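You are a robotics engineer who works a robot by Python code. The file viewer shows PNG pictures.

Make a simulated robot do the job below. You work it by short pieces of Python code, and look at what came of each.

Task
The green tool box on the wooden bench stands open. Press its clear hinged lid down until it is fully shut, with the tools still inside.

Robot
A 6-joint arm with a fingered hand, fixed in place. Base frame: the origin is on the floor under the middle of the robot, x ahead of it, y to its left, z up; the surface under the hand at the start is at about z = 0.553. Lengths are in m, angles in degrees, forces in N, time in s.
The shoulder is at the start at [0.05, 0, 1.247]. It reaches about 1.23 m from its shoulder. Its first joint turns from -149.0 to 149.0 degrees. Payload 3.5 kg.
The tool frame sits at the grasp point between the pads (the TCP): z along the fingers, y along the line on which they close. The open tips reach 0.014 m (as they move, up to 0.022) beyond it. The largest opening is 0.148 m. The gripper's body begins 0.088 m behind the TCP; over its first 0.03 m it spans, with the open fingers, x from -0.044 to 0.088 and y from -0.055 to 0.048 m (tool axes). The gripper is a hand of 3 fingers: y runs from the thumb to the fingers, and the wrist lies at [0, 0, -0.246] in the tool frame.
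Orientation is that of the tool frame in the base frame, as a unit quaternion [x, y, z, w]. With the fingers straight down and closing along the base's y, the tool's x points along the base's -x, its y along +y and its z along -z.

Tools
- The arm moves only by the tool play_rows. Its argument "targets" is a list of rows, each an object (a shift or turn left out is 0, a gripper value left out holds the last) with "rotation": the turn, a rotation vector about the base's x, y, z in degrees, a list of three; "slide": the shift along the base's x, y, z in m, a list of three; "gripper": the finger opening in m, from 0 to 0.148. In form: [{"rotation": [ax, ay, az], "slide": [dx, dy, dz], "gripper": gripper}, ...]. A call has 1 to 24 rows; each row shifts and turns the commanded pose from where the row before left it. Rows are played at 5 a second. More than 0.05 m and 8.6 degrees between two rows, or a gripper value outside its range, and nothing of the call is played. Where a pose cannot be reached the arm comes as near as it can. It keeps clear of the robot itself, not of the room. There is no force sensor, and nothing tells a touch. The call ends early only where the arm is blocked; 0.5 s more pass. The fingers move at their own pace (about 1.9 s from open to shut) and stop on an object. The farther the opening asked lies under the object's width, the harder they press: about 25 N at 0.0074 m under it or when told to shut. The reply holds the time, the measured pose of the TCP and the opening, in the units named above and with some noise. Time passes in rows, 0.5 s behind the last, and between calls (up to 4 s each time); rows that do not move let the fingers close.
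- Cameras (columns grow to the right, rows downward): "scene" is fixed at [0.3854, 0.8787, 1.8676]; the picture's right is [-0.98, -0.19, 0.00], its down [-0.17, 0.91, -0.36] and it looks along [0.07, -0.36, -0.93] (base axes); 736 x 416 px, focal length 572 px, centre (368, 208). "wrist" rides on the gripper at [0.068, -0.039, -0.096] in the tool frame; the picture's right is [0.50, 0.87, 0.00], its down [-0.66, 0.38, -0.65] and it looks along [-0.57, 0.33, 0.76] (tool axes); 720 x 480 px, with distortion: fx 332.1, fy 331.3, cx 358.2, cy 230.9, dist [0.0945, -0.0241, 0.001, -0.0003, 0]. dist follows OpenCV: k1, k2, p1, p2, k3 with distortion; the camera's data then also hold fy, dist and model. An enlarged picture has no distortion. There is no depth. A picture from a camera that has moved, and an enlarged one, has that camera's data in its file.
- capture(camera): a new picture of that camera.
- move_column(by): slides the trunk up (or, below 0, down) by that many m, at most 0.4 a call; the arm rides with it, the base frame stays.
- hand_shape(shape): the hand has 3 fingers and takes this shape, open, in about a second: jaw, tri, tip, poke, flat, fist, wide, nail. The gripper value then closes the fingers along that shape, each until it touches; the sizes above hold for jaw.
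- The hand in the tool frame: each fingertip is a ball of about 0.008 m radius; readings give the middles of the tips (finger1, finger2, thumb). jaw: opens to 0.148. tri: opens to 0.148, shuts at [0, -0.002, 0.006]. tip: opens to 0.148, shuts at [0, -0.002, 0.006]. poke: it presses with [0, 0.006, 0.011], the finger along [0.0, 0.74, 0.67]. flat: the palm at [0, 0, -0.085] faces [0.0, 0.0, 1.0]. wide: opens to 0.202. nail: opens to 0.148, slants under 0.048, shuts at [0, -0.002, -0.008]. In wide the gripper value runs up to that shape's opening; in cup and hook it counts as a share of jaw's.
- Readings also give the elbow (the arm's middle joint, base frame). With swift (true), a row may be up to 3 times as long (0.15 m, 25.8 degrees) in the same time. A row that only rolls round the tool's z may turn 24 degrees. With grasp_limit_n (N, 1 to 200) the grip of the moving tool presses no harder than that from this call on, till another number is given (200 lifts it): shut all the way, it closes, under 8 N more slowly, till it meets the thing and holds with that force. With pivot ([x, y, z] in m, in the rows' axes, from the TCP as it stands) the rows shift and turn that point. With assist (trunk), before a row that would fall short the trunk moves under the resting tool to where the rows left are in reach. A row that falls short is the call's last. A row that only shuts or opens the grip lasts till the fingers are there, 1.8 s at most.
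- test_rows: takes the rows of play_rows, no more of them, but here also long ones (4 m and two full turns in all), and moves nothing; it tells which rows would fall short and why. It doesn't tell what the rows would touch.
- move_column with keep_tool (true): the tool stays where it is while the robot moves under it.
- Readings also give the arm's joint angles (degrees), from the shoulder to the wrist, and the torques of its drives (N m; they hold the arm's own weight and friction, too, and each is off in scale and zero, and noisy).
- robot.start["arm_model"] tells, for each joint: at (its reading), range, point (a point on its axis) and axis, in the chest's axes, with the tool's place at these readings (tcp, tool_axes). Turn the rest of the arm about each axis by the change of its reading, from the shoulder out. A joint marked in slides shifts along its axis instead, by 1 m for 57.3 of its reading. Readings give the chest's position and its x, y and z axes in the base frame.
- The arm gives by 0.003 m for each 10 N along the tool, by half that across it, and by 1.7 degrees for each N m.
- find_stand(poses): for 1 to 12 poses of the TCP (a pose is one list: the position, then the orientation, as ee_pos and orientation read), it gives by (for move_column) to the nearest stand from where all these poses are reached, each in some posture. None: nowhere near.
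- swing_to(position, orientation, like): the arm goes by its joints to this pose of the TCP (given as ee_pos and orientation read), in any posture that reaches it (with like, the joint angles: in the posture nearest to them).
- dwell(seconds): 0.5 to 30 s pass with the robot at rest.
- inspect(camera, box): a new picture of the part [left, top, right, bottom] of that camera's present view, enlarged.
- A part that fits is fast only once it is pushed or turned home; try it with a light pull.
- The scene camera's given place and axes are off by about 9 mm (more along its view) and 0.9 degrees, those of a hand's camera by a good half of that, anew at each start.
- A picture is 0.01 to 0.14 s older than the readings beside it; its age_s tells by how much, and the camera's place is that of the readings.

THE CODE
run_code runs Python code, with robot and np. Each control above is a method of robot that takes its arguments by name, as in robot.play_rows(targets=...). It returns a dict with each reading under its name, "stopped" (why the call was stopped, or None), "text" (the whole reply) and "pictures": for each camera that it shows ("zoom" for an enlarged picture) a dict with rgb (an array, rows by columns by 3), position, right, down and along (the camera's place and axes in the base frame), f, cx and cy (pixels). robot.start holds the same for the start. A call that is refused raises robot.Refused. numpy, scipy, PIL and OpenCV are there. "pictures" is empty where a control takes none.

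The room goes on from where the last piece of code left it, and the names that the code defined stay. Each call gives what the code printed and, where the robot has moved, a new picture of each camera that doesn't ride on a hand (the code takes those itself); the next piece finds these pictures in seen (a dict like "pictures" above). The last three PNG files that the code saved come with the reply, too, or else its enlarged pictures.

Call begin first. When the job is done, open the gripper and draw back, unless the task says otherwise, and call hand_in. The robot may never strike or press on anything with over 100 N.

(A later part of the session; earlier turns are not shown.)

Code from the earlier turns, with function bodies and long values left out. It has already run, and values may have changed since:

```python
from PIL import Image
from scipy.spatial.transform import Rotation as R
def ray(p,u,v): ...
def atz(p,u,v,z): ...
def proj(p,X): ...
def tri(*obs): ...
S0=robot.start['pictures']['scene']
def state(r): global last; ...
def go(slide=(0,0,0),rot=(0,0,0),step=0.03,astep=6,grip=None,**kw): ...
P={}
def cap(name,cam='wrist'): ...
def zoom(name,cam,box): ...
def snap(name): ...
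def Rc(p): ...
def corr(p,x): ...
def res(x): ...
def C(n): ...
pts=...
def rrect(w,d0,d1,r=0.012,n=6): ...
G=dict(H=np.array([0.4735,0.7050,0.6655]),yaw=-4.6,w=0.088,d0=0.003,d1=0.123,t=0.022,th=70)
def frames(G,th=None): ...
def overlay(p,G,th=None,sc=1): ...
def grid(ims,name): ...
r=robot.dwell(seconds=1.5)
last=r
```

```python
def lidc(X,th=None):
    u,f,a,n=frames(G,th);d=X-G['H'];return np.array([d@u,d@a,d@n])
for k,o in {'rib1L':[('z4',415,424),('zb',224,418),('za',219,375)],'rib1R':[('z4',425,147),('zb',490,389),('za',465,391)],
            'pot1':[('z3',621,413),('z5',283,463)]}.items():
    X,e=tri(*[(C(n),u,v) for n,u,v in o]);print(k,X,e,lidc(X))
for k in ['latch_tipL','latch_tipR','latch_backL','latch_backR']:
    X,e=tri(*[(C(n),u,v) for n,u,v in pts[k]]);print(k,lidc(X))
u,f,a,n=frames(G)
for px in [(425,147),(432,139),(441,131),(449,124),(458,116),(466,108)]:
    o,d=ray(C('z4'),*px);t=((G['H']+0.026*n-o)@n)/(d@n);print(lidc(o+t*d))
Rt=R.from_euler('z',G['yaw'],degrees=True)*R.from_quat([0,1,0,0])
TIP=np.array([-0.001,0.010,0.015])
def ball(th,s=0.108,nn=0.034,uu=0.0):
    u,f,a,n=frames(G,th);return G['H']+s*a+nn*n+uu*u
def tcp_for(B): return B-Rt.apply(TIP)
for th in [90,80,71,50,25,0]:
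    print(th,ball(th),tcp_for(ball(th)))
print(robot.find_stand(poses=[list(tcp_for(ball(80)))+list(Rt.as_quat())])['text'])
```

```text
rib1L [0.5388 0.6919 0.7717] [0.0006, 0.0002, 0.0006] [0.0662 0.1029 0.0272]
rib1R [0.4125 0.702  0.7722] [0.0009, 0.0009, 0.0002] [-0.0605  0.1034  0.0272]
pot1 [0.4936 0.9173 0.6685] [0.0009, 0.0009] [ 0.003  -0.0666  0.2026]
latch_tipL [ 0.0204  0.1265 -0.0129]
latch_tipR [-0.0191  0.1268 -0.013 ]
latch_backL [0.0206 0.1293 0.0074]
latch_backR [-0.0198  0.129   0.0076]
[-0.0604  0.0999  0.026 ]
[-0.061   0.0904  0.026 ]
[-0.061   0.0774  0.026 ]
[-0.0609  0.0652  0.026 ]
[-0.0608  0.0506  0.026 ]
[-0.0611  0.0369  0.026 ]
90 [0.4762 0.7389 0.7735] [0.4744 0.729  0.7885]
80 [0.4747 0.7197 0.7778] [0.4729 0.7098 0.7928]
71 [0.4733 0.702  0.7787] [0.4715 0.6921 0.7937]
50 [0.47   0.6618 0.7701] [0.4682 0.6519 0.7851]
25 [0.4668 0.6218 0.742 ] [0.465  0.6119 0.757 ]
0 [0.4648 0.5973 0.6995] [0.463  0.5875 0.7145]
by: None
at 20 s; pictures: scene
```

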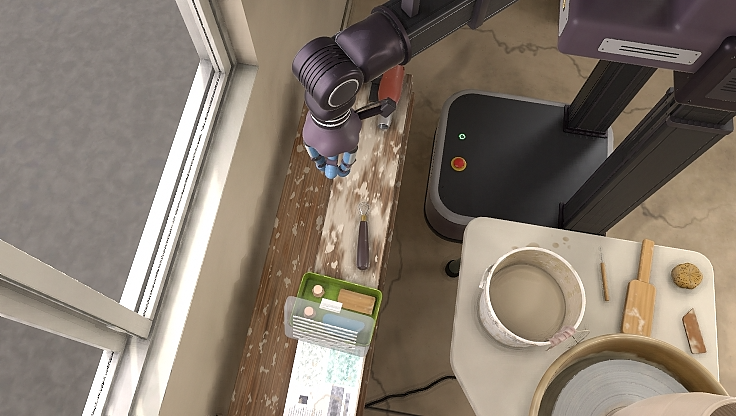

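```python
print('table',tri((C('w1'),504,170),(C('w5'),496,170),(C('w2'),501,104)))
print('bucket rim?',tri((C('w2'),592,60),(S0,482,290)))
def goto_xy(T,**kw):
    d=np.array(T)-np.array(last['ee_pos']);d[2]=0
    return go(d,**kw)
T=tcp_for(ball(92,s=0.097));print(T)
d=T-np.array(last['ee_pos']);d[2]=0
r=go(d,(0,0,G['yaw']))
r=robot.move_column(by=-0.13);state(r)
snap('w6')
```

```text
table (array([0.1823, 0.6745, 0.4077]), [0.0028, 0.0077, 0.0049])
bucket rim? (array([0.1799, 0.5423, 0.6537]), [0.0188, 0.0188])
[0.4747 0.7324 0.7763]
{'time': 22.7, 'ee_pos': [0.4728, 0.7317, 1.001], 'orientation': [0.039, 0.999, -0.002, 0.0], 'opening': 0.0, 'joint angles': [-60.0, 0.0, 11.5, 11.7, -0.1, -90.1, -25.5], 'chest position': [-0.0003, -0.0006, 1.2463], 'stopped': None}
{'time': 24.8, 'ee_pos': [0.4719, 0.7319, 0.872], 'orientation': [0.039, 0.999, 0.0, 0.001], 'opening': 0.0, 'joint angles': [-60.0, 0.0, 11.5, 11.7, 0.0, -90.0, -25.5], 'chest position': [0.0002, -0.0008, 1.1175], 'stopped': None}
at 25 s; pictures: scene, w6.png
```

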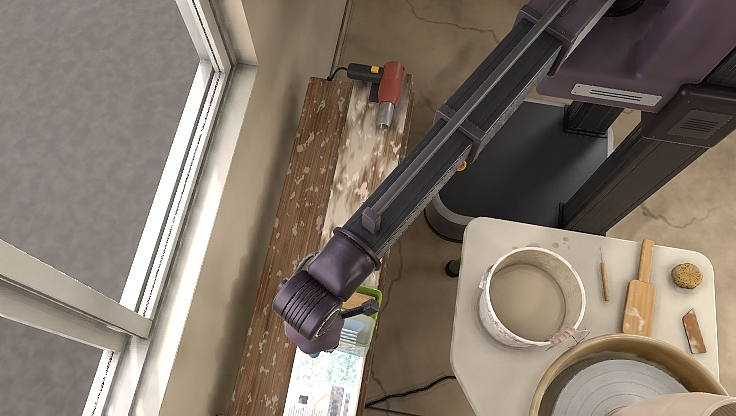

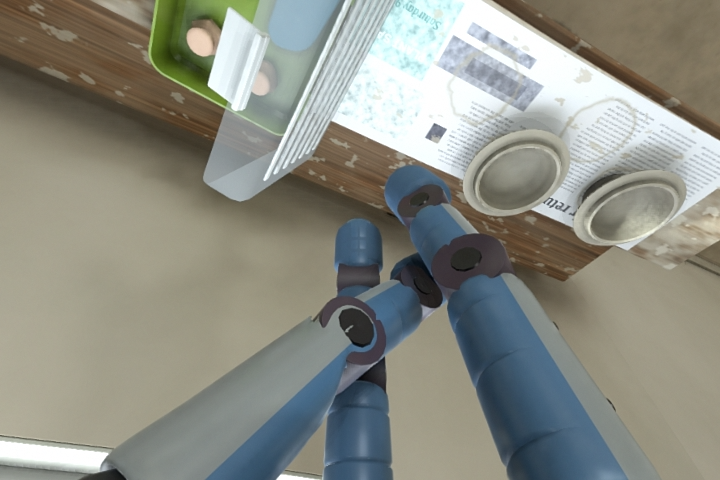

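```python
def col_to(z):
    r=robot.move_column(by=float(z-last['ee_pos'][2]));state(r);return r
def tipsW(r=None):
    r=r or last
    return np.array(r['ee_pos'])+R.from_quat(r['orientation']).apply(np.array(r['fingertips']))
T=tcp_for(ball(71,s=0.097));print(T)
col_to(T[2])
goto_xy(T+[0.001,0.010,0],step=0.008)
print([lidc(t) for t in tipsW()])
snap('w7')
grid([overlay(C('w6'),G),overlay(C('w7'),G)],'ov.png')
```

```text
[0.4717 0.6957 0.7833]
{'time': 26.5, 'ee_pos': [0.4721, 0.7324, 0.7826], 'orientation': [0.039, 0.999, 0.0, 0.001], 'opening': 0.0, 'joint angles': [-60.0, 0.0, 11.5, 11.7, 0.0, -90.0, -25.5], 'chest position': [-0.0008, 0.0014, 1.028], 'stopped': None}
{'time': 27.6, 'ee_pos': [0.4751, 0.7059, 0.7819], 'orientation': [0.039, 0.999, 0.0, 0.001], 'opening': 0.0, 'joint angles': [-59.0, 0.0, 10.9, 11.1, 0.0, -90.0, -26.5], 'chest position': [0.0007, -0.0008, 1.0296], 'stopped': None}
[array([-0.0112,  0.0913,  0.0456]), array([0.0163, 0.0936, 0.0417]), array([0.0014, 0.109 , 0.0745])]
at 28 s; pictures: scene, w7.png, ov.png
```

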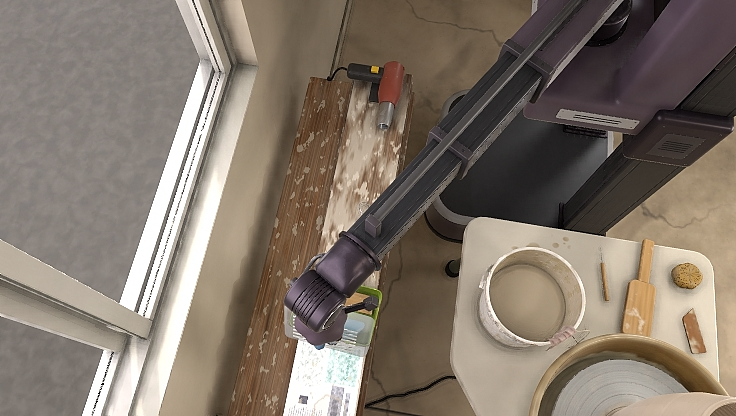

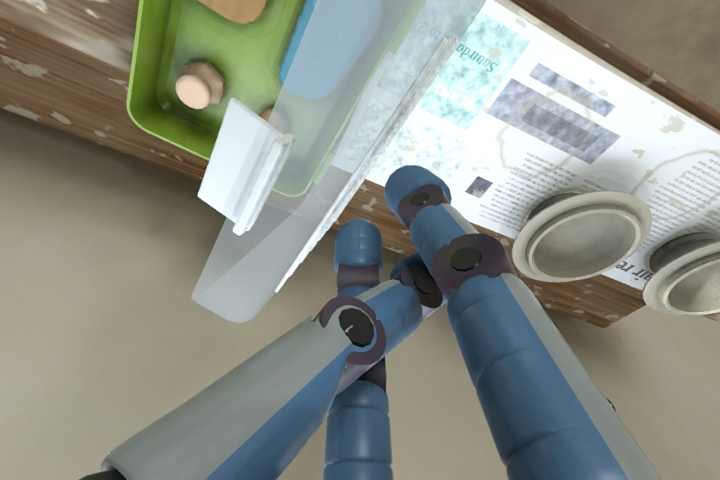

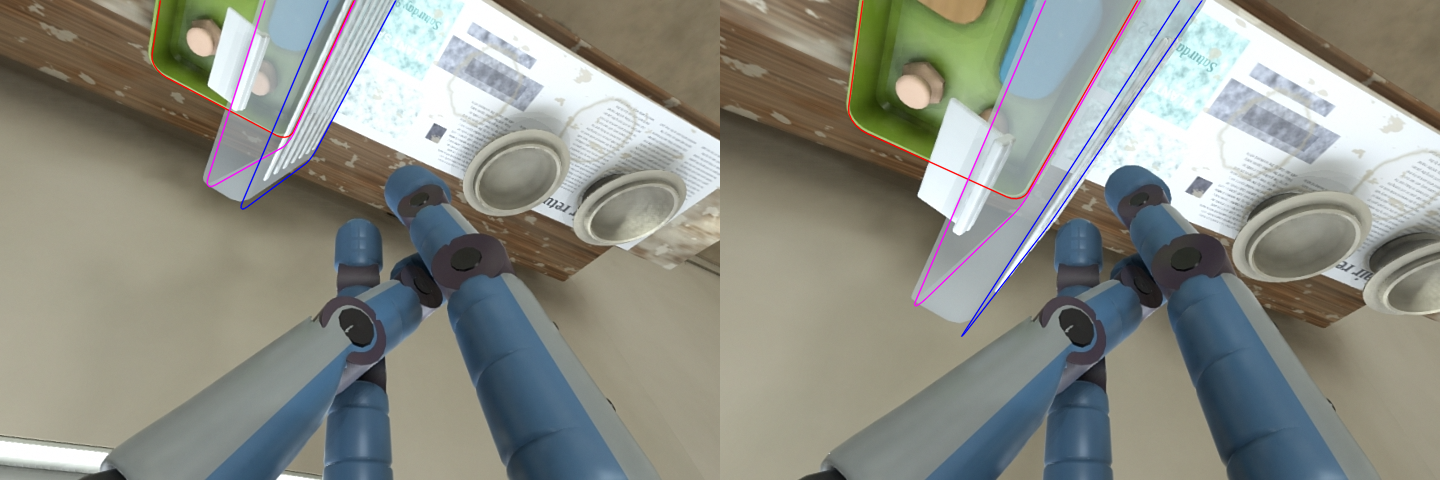

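```python
def arc(ths,s=0.097,nn=0.034):
    global last
    for th in ths:
        T=tcp_for(ball(th,s=s,nn=nn))
        dz=T[2]-last['ee_pos'][2]
        if abs(dz)>0.002:
            last=robot.move_column(by=float(dz))
        d=T-np.array(last['ee_pos']);d[2]=0
        if np.linalg.norm(d)>0.001:
            n=int(np.ceil(np.linalg.norm(d)/0.004))
            last=robot.play_rows(targets=[dict(slide=(d/n).tolist())]*n)
        print(th,np.array(last['ee_pos'])-T,last['stopped'],np.array(last['fingertips'][:2]).ravel(),last['joint torques'])
        if last['stopped']:break
arc([70,66,62,58,55,52])
snap('w8')
Image.fromarray(overlay(C('w8'),G,52)).save('ov.png')
```

```text
70 [-0.0019  0.0005 -0.0001] None [ 0.0127  0.0124  0.0152 -0.0148  0.0079  0.0144] [-0.04, -0.01, -0.38, -0.21, 0.01, -0.05, 0.01]
66 [ 0.0008 -0.0015  0.0008] None [ 0.0127  0.0124  0.0152 -0.0148  0.0079  0.0144] [0.81, -0.02, -0.09, 0.14, -0.01, -0.02, -0.04]
62 [-0.0002  0.0002  0.0013] None [ 0.0127  0.0124  0.0152 -0.0148  0.0079  0.0144] [0.78, -0.01, -0.25, -0.14, 0.01, -0.03, -0.02]
58 [-0.0008  0.0011  0.0001] None [ 0.0127  0.0124  0.0152 -0.0148  0.0079  0.0144] [0.58, -0.02, -0.24, -0.17, -0.01, -0.02, -0.02]
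55 [ 0.0002 -0.0008  0.0003] None [ 0.0127  0.0124  0.0152 -0.0148  0.0079  0.0144] [0.76, -0.01, -0.23, -0.1, 0.02, 0.0, -0.04]
52 [0.0013 0.0012 0.0016] None [ 0.0127  0.0124  0.0152 -0.0148  0.0079  0.0144] [0.92, -0.01, -0.38, -0.32, 0.01, -0.03, -0.04]
at 34 s; pictures: scene, w8.png, ov.png
```

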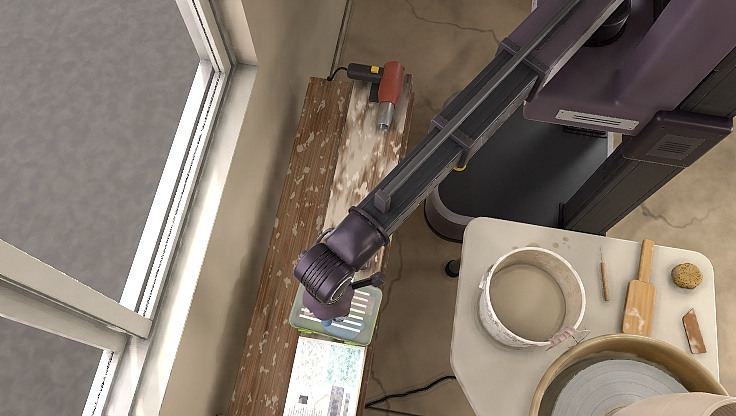

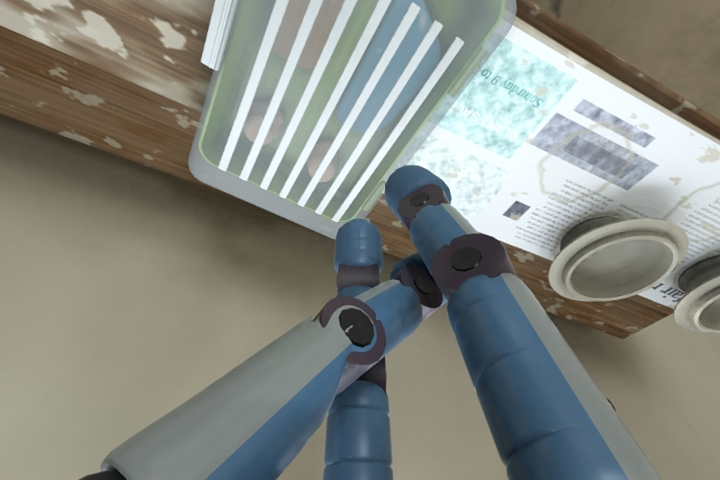

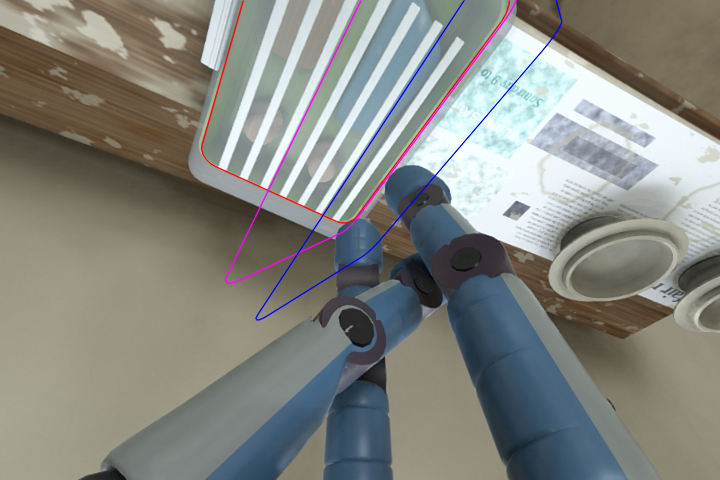

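```python
goto_xy([0.385,0.565,0]); snap('w9'); zoom('z9','wrist',[230,0,590,240])
Image.fromarray(overlay(C('z9'),G,0)).save('ov.png')
```

```text
{'time': 35.2, 'ee_pos': [0.3855, 0.5644, 0.7806], 'orientation': [0.039, 0.999, 0.0, 0.002], 'opening': 0.0, 'joint angles': [-59.4, 0.0, 6.1, 6.3, 0.0, -89.9, -26.2], 'chest position': [-0.0002, -0.0002, 1.0262], 'stopped': None}
at 35 s; pictures: scene, w9.png, z9.png, ov.png
```

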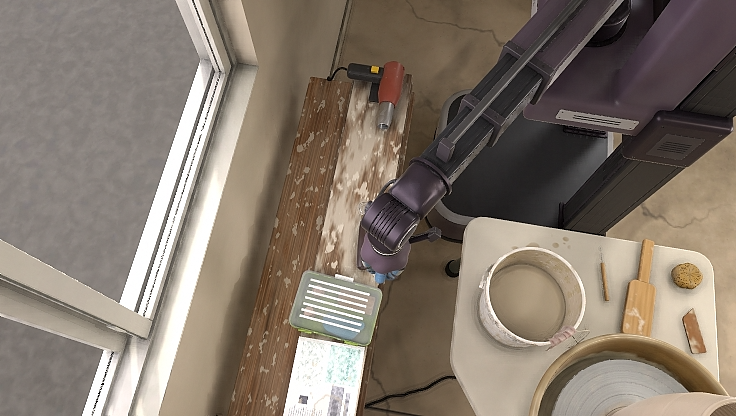

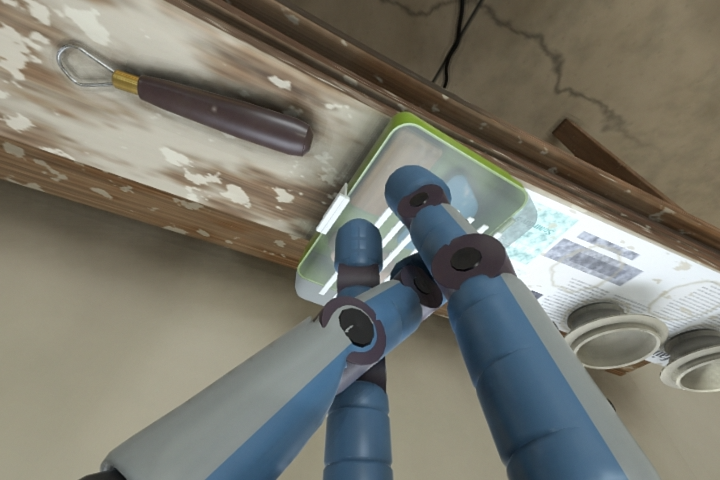

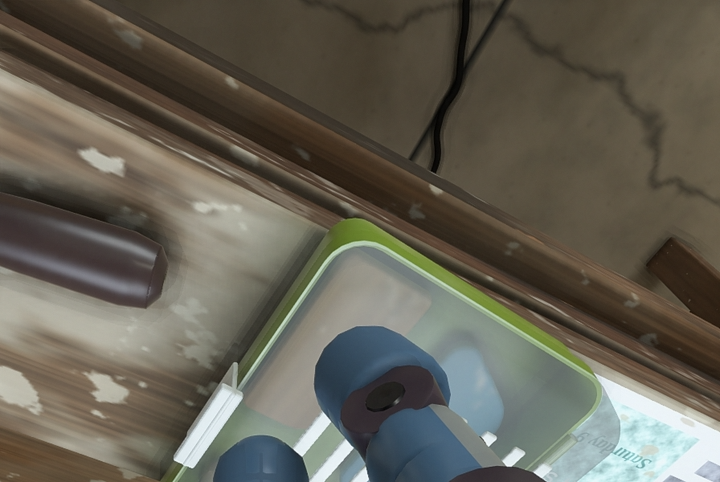

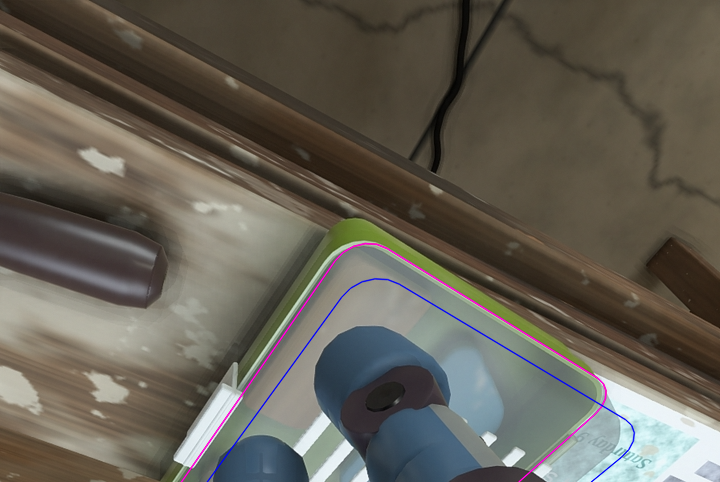

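```python
goto_xy([0.47,0.45,0]); 
go((0,0,0),(0,0,12))
col_to(0.725)
snap('w10')
L=np.array([0.463,0.58,0.665])
c=proj(P['w10'],L)[0];print(c)
def zat(name,X,hw=90):
    c=proj(cap('tmp'),X)[0];hh=hw*2/3
    x0=int(np.clip(c[0]-hw,0,720-2*hw));y0=int(np.clip(c[1]-hh,0,480-2*hh))
    return zoom(name,'wrist',[x0,y0,int(x0+2*hw),int(y0+2*hh)])
zat('z10',L,120)
import os;os.remove('tmp.png')
```

```text
{'time': 37.0, 'ee_pos': [0.4698, 0.4493, 0.7804], 'orientation': [0.038, 0.999, 0.0, 0.001], 'opening': 0.0, 'joint angles': [-47.0, 0.0, 4.9, 5.1, 0.0, -90.0, -38.6], 'chest position': [-0.0002, -0.0003, 1.0262], 'stopped': None}
{'time': 37.9, 'ee_pos': [0.4698, 0.4491, 0.7804], 'orientation': [-0.066, 0.998, 0.0, 0.0], 'opening': 0.0, 'joint angles': [-47.0, 0.0, 4.9, 5.1, 0.0, -90.0, -50.5], 'chest position': [-0.0002, -0.0003, 1.0262], 'stopped': None}
{'time': 39.0, 'ee_pos': [0.4688, 0.45, 0.7242], 'orientation': [-0.066, 0.998, -0.001, 0.0], 'opening': 0.0, 'joint angles': [-47.0, 0.0, 4.9, 5.1, 0.0, -90.0, -50.5], 'chest position': [-0.0002, 0.0005, 0.9703], 'stopped': None}
[524.5996 252.0187]
at 39 s; pictures: scene, w10.png, z10.png
```

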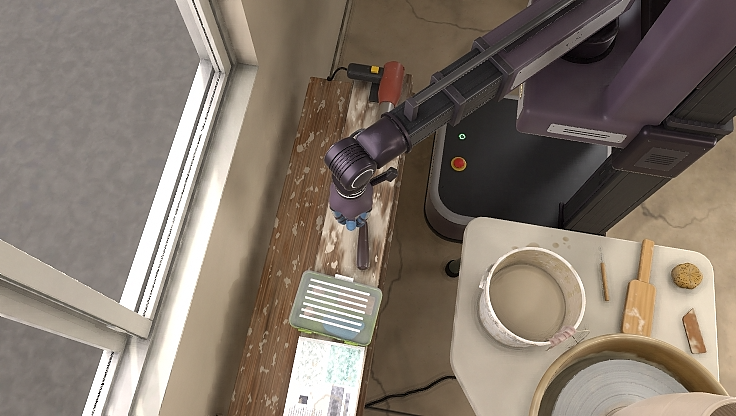

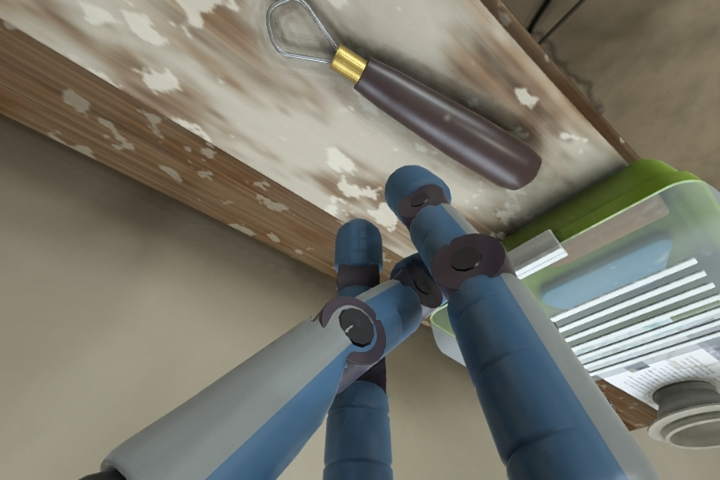

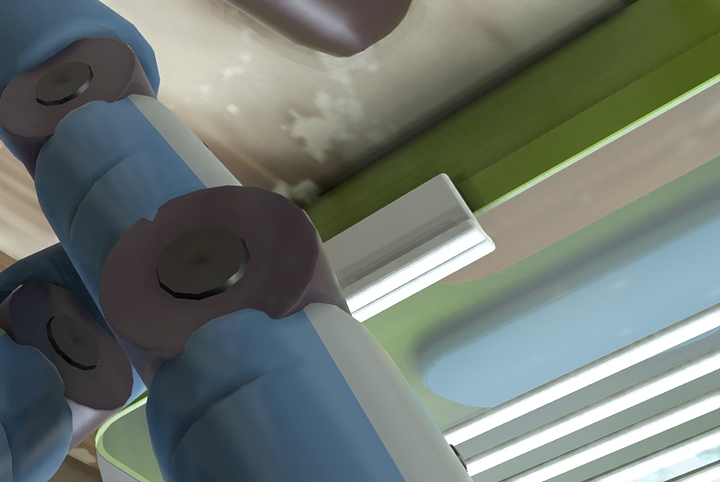

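```python
def lidW(c,th):
    u,f,a,n=frames(G,th);return G['H']+c[0]*u+c[1]*a+c[2]*n
for th in [-1,0,1,2,3,4]:
    print(th,proj(C('z10'),lidW([-0.0191,0.1268,-0.013],th))[0],proj(C('z10'),lidW([-0.0198,0.129,0.0076],th))[0],proj(C('z9'),lidW([-0.0191,0.1268,-0.013],th))[0])
print(tri((C('z10'),444,173),(C('z9'),235,362)))
print(tri((C('z10'),495,247),(C('z9'),240,396)))
zoom('z10b','wrist',[520,180,640,260])
zoom('z10c','wrist',[620,140,720,220])
grid([P['z10b']['rgb'],P['z10c']['rgb']],'ov.png')
view10=dict(ee=np.array(last['ee_pos']))
```

```text
-1 [436.585  164.8805] [476.2277 221.3684] [239.8412 362.4027]
0 [440.285  170.7943] [481.5595 229.3414] [239.1146 365.2153]
1 [444.1437 176.9128] [487.0706 237.5395] [238.4666 368.1165]
2 [448.1631 183.238 ] [492.7623 245.9633] [237.899  371.1067]
3 [452.3453 189.7719] [498.6357 254.6134] [237.4136 374.1866]
4 [456.6921 196.5162] [504.6916 263.4901] [237.0124 377.3567]
(array([0.4429, 0.5779, 0.6551]), [0.0007, 0.0007])
(array([0.4431, 0.5807, 0.6756]), [0.0008, 0.0008])
at 39 s; pictures: z10b.png, z10c.png, ov.png
```

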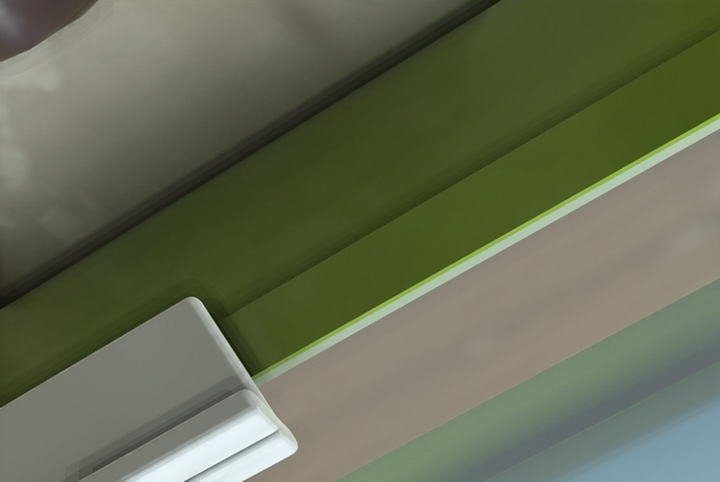

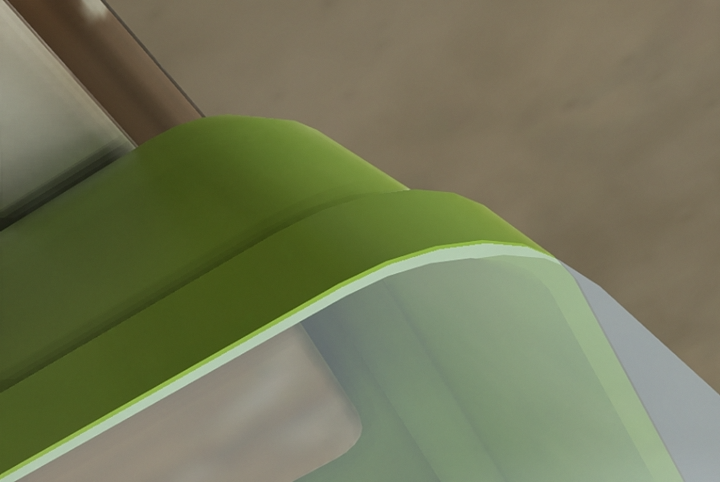

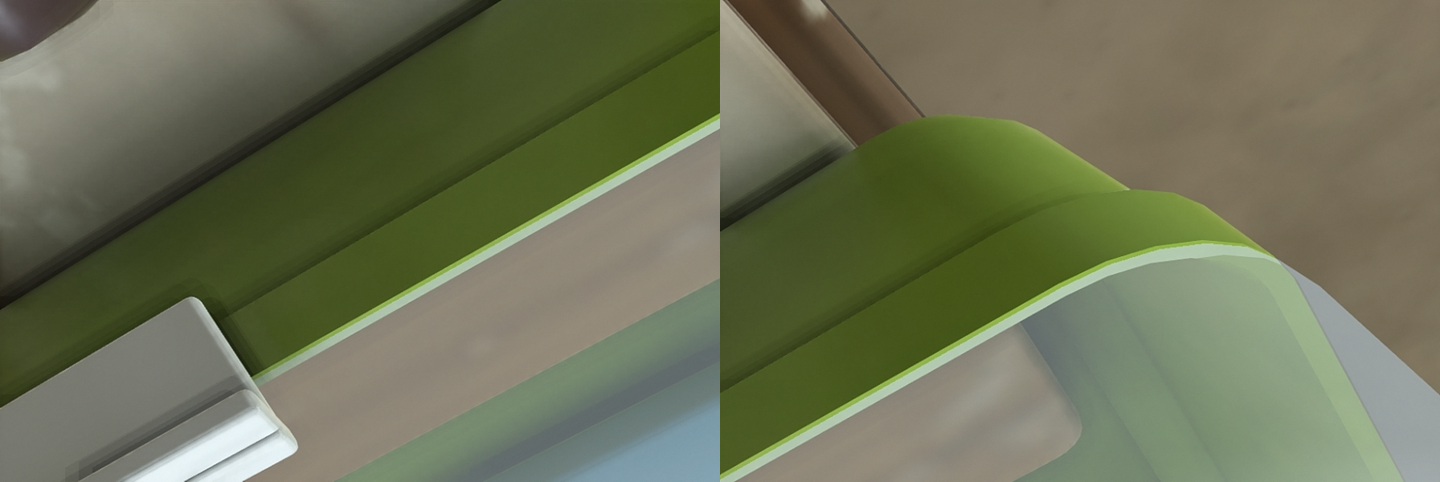

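```python
col_to(0.75)
go((0,0,0),(0,0,-12))
T=tcp_for(ball(0,s=0.108,nn=0.032));print(T)
goto_xy(T)
col_to(0.722)
last=robot.dwell(seconds=0.5)
goto_xy(T,step=0.004)
def info():
    print('z',last['ee_pos'],'defl',round(last['ee_pos'][2]-last['chest position'][2]+0.2456,4),'tips',np.array(last['fingertips'][:2]).ravel(),'tq',last['joint torques'],last['stopped'])
info();print([lidc(t,0) for t in tipsW()])
snap('w11')
```

```text
{'time': 40.0, 'ee_pos': [0.4685, 0.4497, 0.7509], 'orientation': [-0.066, 0.998, -0.001, 0.0], 'opening': 0.0, 'joint angles': [-47.0, 0.0, 4.9, 5.1, 0.0, -90.0, -50.4], 'chest position': [-0.0002, 0.0006, 0.9963], 'stopped': None}
{'time': 40.9, 'ee_pos': [0.4698, 0.4484, 0.7506], 'orientation': [0.041, 0.999, -0.001, 0.0], 'opening': 0.0, 'joint angles': [-47.0, 0.0, 4.9, 5.1, 0.0, -90.1, -38.3], 'chest position': [-0.0002, 0.0005, 0.9964], 'stopped': None}
[0.463  0.5875 0.7125]
{'time': 42.3, 'ee_pos': [0.4615, 0.5878, 0.7509], 'orientation': [0.042, 0.999, -0.002, 0.0], 'opening': 0.0, 'joint angles': [-55.0, 0.0, 7.9, 8.1, -0.1, -90.2, -30.2], 'chest position': [-0.0002, 0.0005, 0.9964], 'stopped': None}
{'time': 43.2, 'ee_pos': [0.463, 0.5895, 0.7215], 'orientation': [0.041, 0.999, -0.001, 0.0], 'opening': 0.0, 'joint angles': [-55.0, 0.0, 7.9, 8.1, 0.0, -90.1, -30.3], 'chest position': [-0.0005, 0.0001, 0.9682], 'stopped': None}
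{'time': 44.3, 'ee_pos': [0.4624, 0.5878, 0.7226], 'orientation': [0.041, 0.999, -0.001, 0.0], 'opening': 0.0, 'joint angles': [-54.9, 0.0, 7.8, 8.0, 0.0, -90.1, -30.3], 'chest position': [-0.0006, 0.0001, 0.9684], 'stopped': None}
z [0.4624, 0.5878, 0.7226] defl -0.0002 tips [ 0.0127  0.0124  0.0152 -0.0148  0.0079  0.0144] tq [0.6, -0.02, -0.21, -0.16, 0.01, 0.0, -0.02] None
[array([-0.0143,  0.1053,  0.0419]), array([0.0132, 0.1099, 0.0427]), array([-0.0016,  0.0838,  0.0679])]
at 44 s; pictures: scene, w11.png
```

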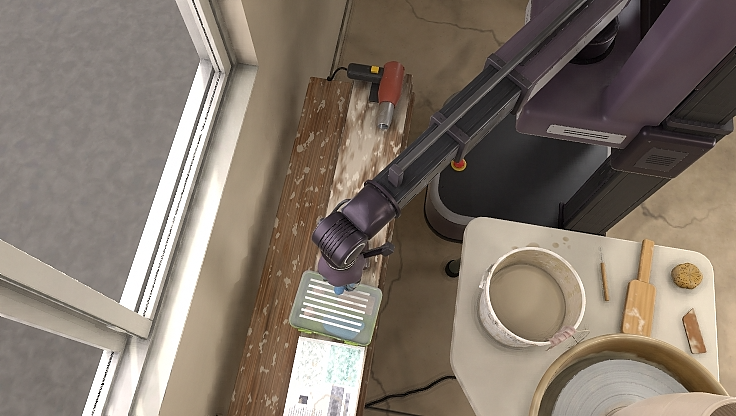

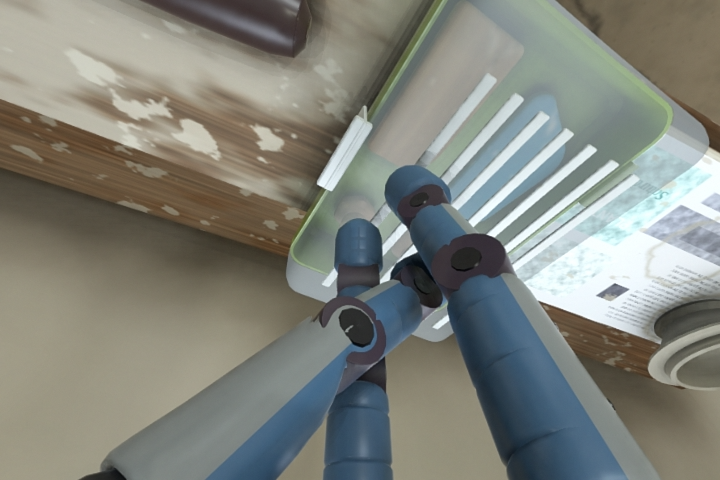

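```python
ims=[]
for i in range(5):
    last=robot.move_column(by=-0.003)
    last=robot.dwell(seconds=0.5)
    print(i,last['chest position'],end=' ');info()
    ims.append(robot.inspect(camera='wrist',box=[270,80,480,260])['pictures']['zoom']['rgb'])
    if last['ee_pos'][2]-last['chest position'][2]+0.2456>0.004:break
grid(ims,'ov.png')
```

```text
0 [-0.0003, 0.0011, 0.9658] z [0.4617, 0.586, 0.7183] defl -0.0019 tips [ 0.0127  0.0124  0.0152 -0.0148  0.0079  0.0144] tq [0.11, -0.02, -0.33, 0.04, 0.01, -0.02, 0.0] None
1 [-0.0004, 0.0007, 0.9619] z [0.4622, 0.5859, 0.7163] defl 0.0 tips [ 0.0127  0.0124  0.0152 -0.0148  0.0079  0.0144] tq [0.67, -0.01, -0.44, -0.32, -0.07, -0.08, -0.01] None
2 [-0.0026, -0.0015, 0.9587] z [0.461, 0.5865, 0.7154] defl 0.0023 tips [ 0.0127  0.0124  0.0152 -0.0162  0.0083  0.0154] tq [2.05, -0.02, -2.21, -2.02, -0.59, -0.76, -0.02] None
3 [-0.0008, -0.001, 0.9574] z [0.4616, 0.5858, 0.7161] defl 0.0043 tips [ 0.0122  0.0104  0.015  -0.0158  0.0074  0.013 ] tq [-0.44, -0.01, 2.42, 2.23, -0.21, -0.21, -0.03] None
at 49 s; pictures: scene, ov.png
```

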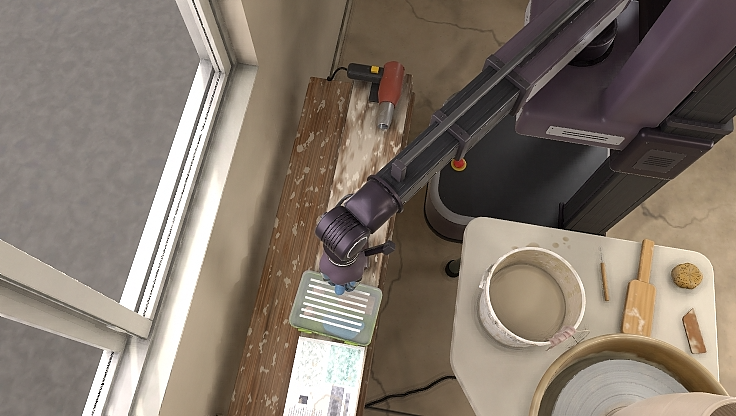

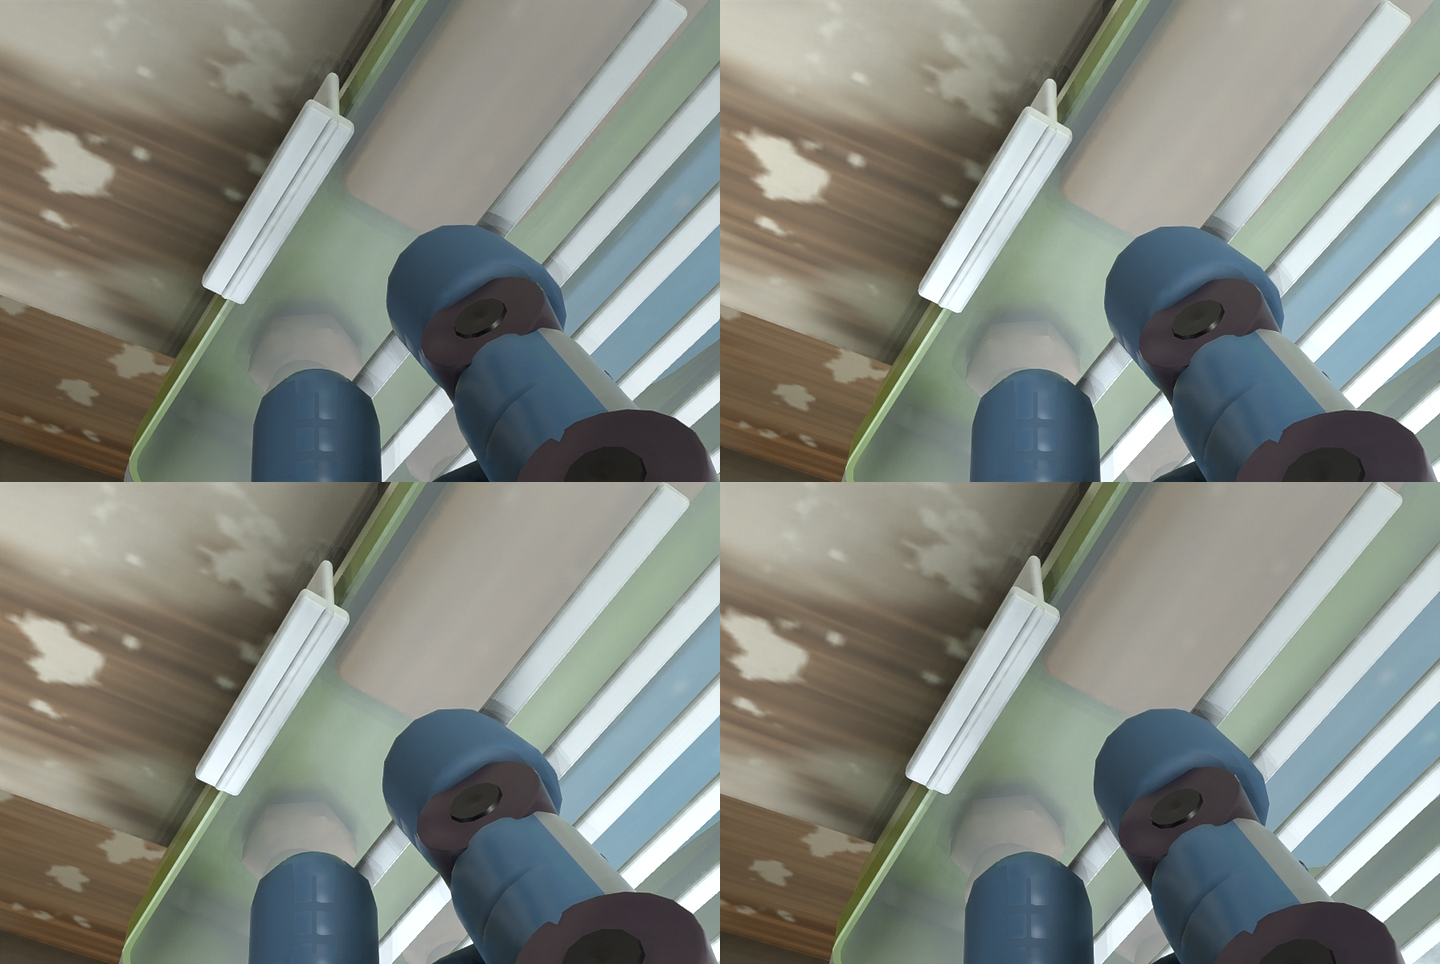

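```python
ims=[]
for i in range(2):
    last=robot.move_column(by=-0.0025)
    last=robot.dwell(seconds=0.7)
    print(i,last['chest position'],end=' ');info()
    ims.append(robot.inspect(camera='wrist',box=[270,80,480,260])['pictures']['zoom']['rgb'])
    if last['ee_pos'][2]-last['chest position'][2]+0.2456>0.0075:break
last=robot.move_column(by=0.012);last=robot.dwell(seconds=0.5);info()
ims.append(robot.inspect(camera='wrist',box=[270,80,480,260])['pictures']['zoom']['rgb'])
col_to(0.75);info()
grid(ims,'ov.png')
```

```text
0 [-0.0017, -0.0012, 0.9566] z [0.4637, 0.5869, 0.7138] defl 0.0028 tips [ 0.0139  0.0172  0.0124 -0.0127  0.0079  0.0121] tq [-4.67, -0.02, -0.56, -0.41, 1.35, -0.9, 0.03] the arm was blocked; the commanded pose is now the measured one
1 [-0.0017, -0.0025, 0.9558] z [0.4621, 0.5862, 0.7136] defl 0.0034 tips [ 0.01    0.0158  0.0134 -0.0141  0.0065  0.0134] tq [0.46, -0.01, 0.98, 0.92, -0.53, -1.0, -0.13] the arm was blocked; the commanded pose is now the measured one
z [0.4617, 0.5886, 0.7235] defl 0.0033 tips [ 0.0126  0.0128  0.0143 -0.0102  0.005   0.0134] tq [0.33, -0.01, 0.0, -0.1, 0.06, 0.07, 0.0] None
{'time': 55.8, 'ee_pos': [0.4621, 0.5897, 0.7497], 'orientation': [0.038, 0.998, 0.051, 0.021], 'opening': 0.142, 'joint angles': [-54.6, 0.0, 7.1, 7.3, 1.3, -83.7, -31.1], 'chest position': [-0.0, 0.0001, 0.9934], 'stopped': None}
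z [0.4621, 0.5897, 0.7497] defl 0.0019 tips [ 0.0128  0.0118  0.0137 -0.0102  0.005   0.0134] tq [-0.57, -0.01, 0.13, -0.24, -0.02, 0.08, 0.02] None
at 56 s; pictures: scene, ov.png
```

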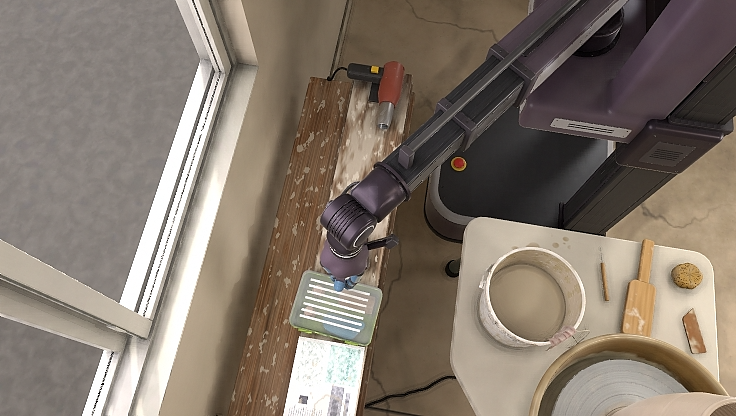

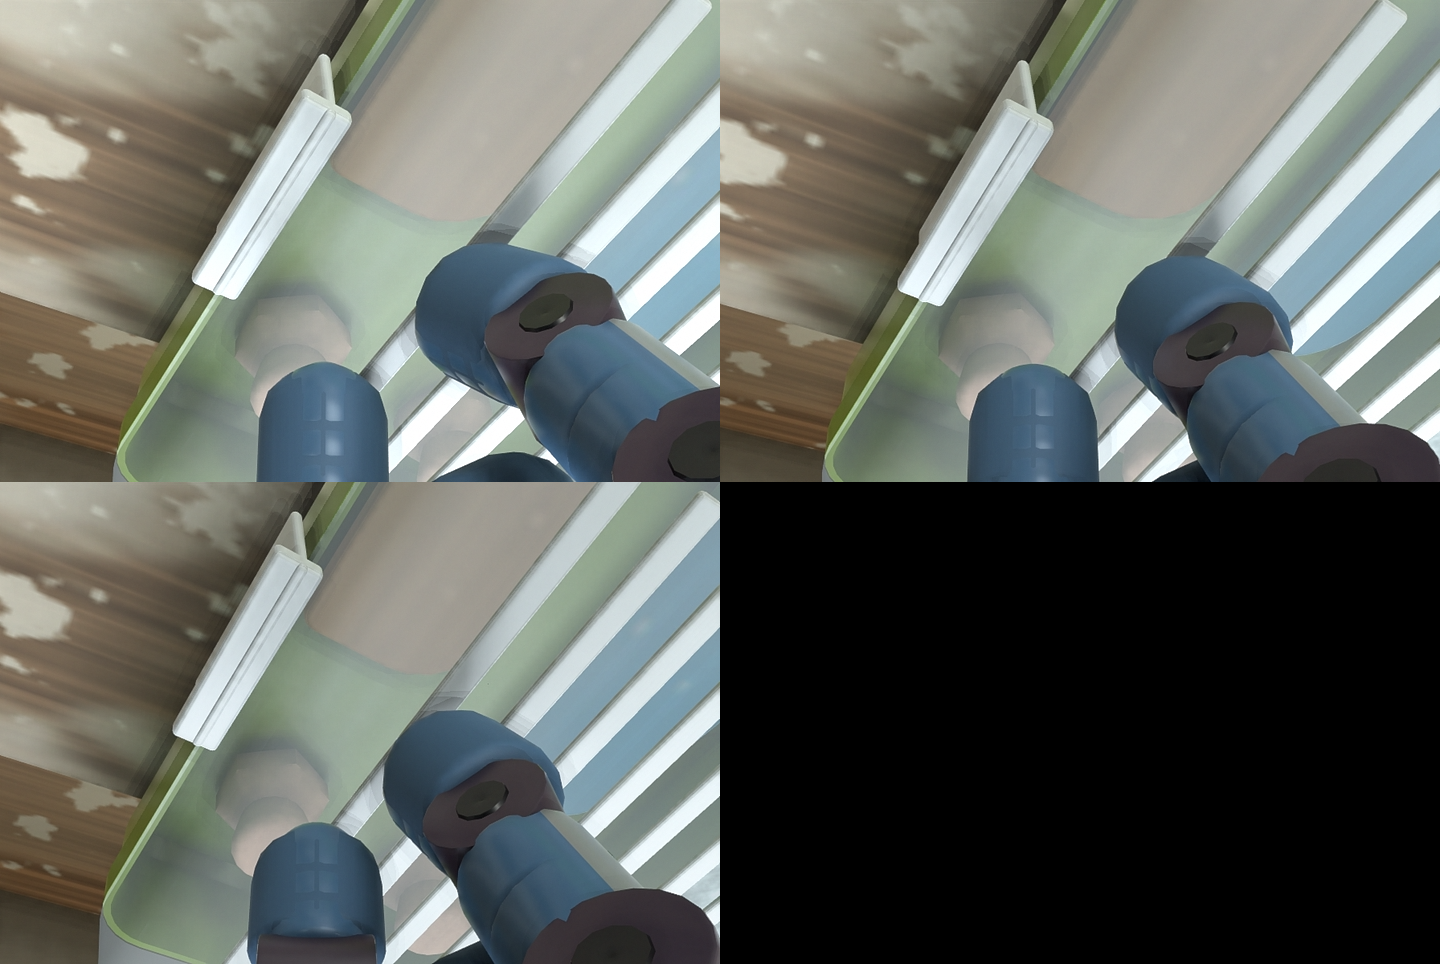

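```python
def orient(Rg,slide=(0,0,0),**kw):
    Rcur=R.from_quat(last['orientation'])
    rv=np.degrees((Rg*Rcur.inv()).as_rotvec())
    dz=0.246*(Rg.apply([0,0,1])[2]-Rcur.apply([0,0,1])[2])
    return go(np.array(slide)+[0,0,dz],rv,**kw)
orient(Rt)
goto_xy([0.4688,0.45,0])
orient(R.from_quat([-0.066,0.998,-0.001,0]))
col_to(0.7242)
last=robot.dwell(seconds=1.0);state(last)
snap('w12')
zoom('z12b','wrist',[520,180,640,260])
zoom('z12c','wrist',[620,140,720,220])
grid([P['z10b']['rgb'],P['z10c']['rgb'],P['z12b']['rgb'],P['z12c']['rgb']],'ov.png')
```

```text
{'time': 56.6, 'ee_pos': [0.4619, 0.5888, 0.7489], 'orientation': [0.043, 0.999, -0.001, -0.002], 'opening': 0.142, 'joint angles': [-55.0, 0.0, 7.9, 8.1, 0.0, -90.3, -30.1], 'chest position': [-0.0, 0.0001, 0.9933], 'stopped': None}
{'time': 58.2, 'ee_pos': [0.468, 0.4497, 0.748], 'orientation': [0.042, 0.999, -0.001, -0.002], 'opening': 0.142, 'joint angles': [-47.0, 0.0, 4.9, 5.1, 0.1, -90.2, -38.1], 'chest position': [-0.0, 0.0002, 0.9933], 'stopped': None}
{'time': 59.3, 'ee_pos': [0.4706, 0.4493, 0.7478], 'orientation': [-0.068, 0.998, -0.002, -0.002], 'opening': 0.142, 'joint angles': [-46.9, 0.0, 4.9, 5.1, 0.0, -90.3, -50.9], 'chest position': [-0.0, 0.0001, 0.9933], 'stopped': None}
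{'time': 60.2, 'ee_pos': [0.4703, 0.4492, 0.7237], 'orientation': [-0.068, 0.998, -0.002, -0.002], 'opening': 0.142, 'joint angles': [-46.9, 0.0, 4.9, 5.1, 0.0, -90.3, -50.9], 'chest position': [-0.0005, 0.0007, 0.9706], 'stopped': None}
{'time': 61.2, 'ee_pos': [0.4702, 0.4493, 0.7238], 'orientation': [-0.068, 0.998, -0.002, -0.002], 'opening': 0.142, 'joint angles': [-47.0, 0.0, 4.9, 5.1, 0.0, -90.3, -50.9], 'chest position': [-0.0005, 0.0007, 0.9707], 'stopped': None}
at 61 s; pictures: scene, z12b.png, z12c.png, ov.png
```

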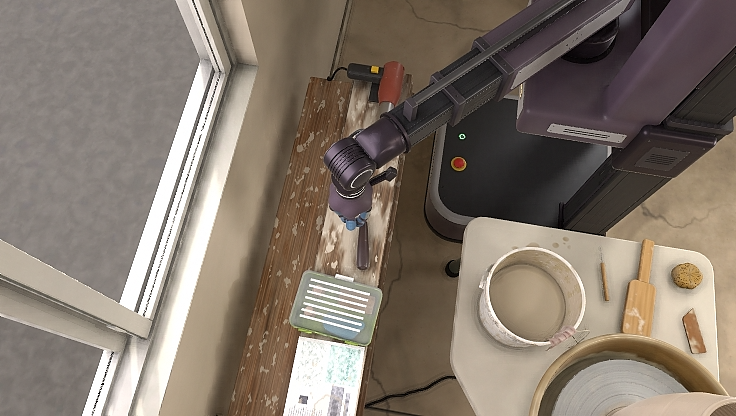

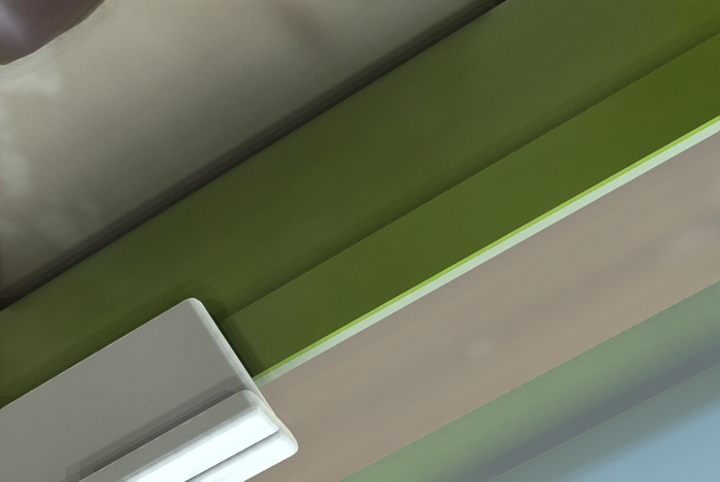

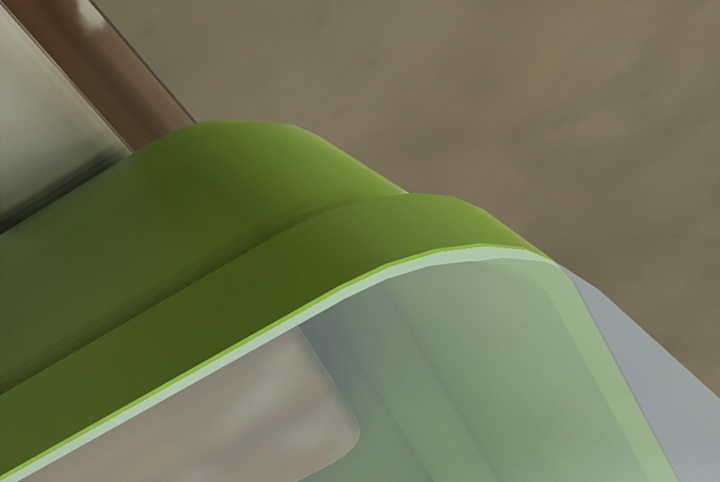

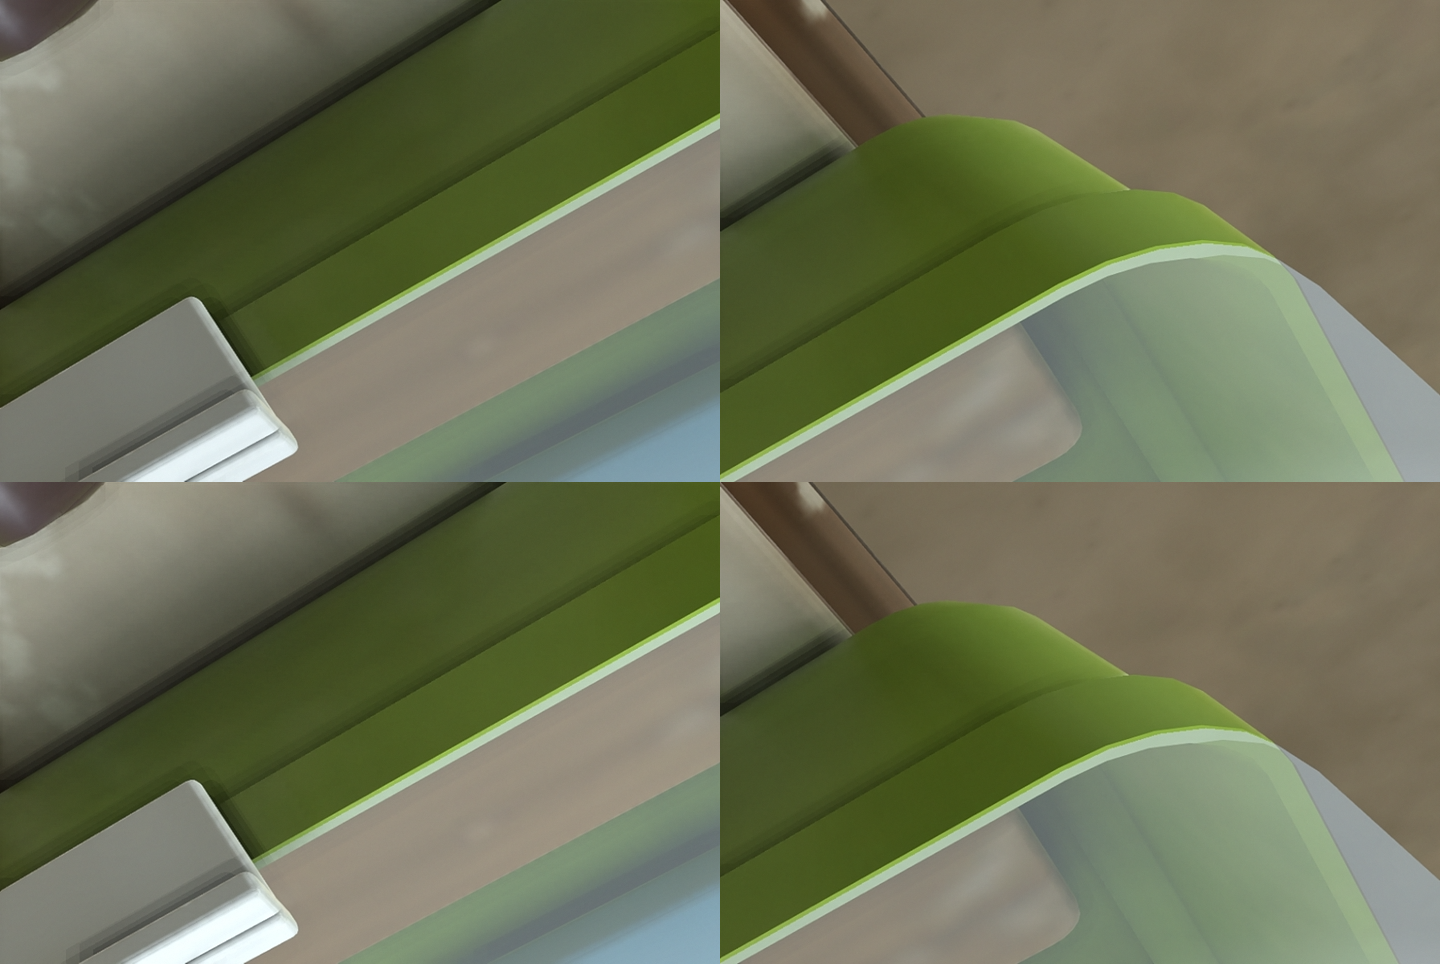

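```python
col_to(0.78)
r=robot.hand_shape(shape='jaw');last=r;print(r['fingertips'],r['opening'])
go((0,0,0),grip=0.148)
goto_xy([0.33,0.50,0])
orient(R.from_euler('z',-20,degrees=True)*R.from_quat([0,1,0,0]),slide=(-0.03,0.12,0))
snap('w13')
c=proj(C('w13'),np.array([[0.378,0.59,0.665],[0.388,0.705,0.665]]));print(c)
```

```text
{'time': 62.4, 'ee_pos': [0.4692, 0.45, 0.7794], 'orientation': [-0.068, 0.998, -0.002, -0.002], 'opening': 0.142, 'joint angles': [-47.0, 0.0, 4.9, 5.1, 0.0, -90.3, -50.8], 'chest position': [0.0001, -0.0011, 1.0267], 'stopped': None}
[[0.067, 0.0377, 0.0081], [-0.0688, 0.0405, 0.008], [0.0, -0.0784, 0.0093]] 0.1477
{'time': 63.9, 'ee_pos': [0.4692, 0.45, 0.7792], 'orientation': [-0.068, 0.998, -0.002, -0.002], 'opening': 0.147, 'joint angles': [-47.0, 0.0, 4.9, 5.1, 0.0, -90.3, -50.8], 'chest position': [0.0001, -0.0011, 1.0266], 'stopped': None}
{'time': 65.5, 'ee_pos': [0.3301, 0.4975, 0.7805], 'orientation': [-0.068, 0.998, -0.003, -0.001], 'opening': 0.1469, 'joint angles': [-60.7, 0.0, 3.7, 3.9, -0.1, -90.3, -37.1], 'chest position': [0.0001, -0.0011, 1.0265], 'stopped': None}
{'time': 67.1, 'ee_pos': [0.3017, 0.6183, 0.7818], 'orientation': [0.175, 0.984, 0.003, 0.002], 'opening': 0.1469, 'joint angles': [-67.9, 0.0, 6.4, 6.5, -0.1, -89.6, -1.8], 'chest position': [-0.0004, 0.0001, 1.0259], 'stopped': None}
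[[308.571  200.4481]
 [446.4419 230.3636]]
at 67 s; pictures: scene, w13.png
```

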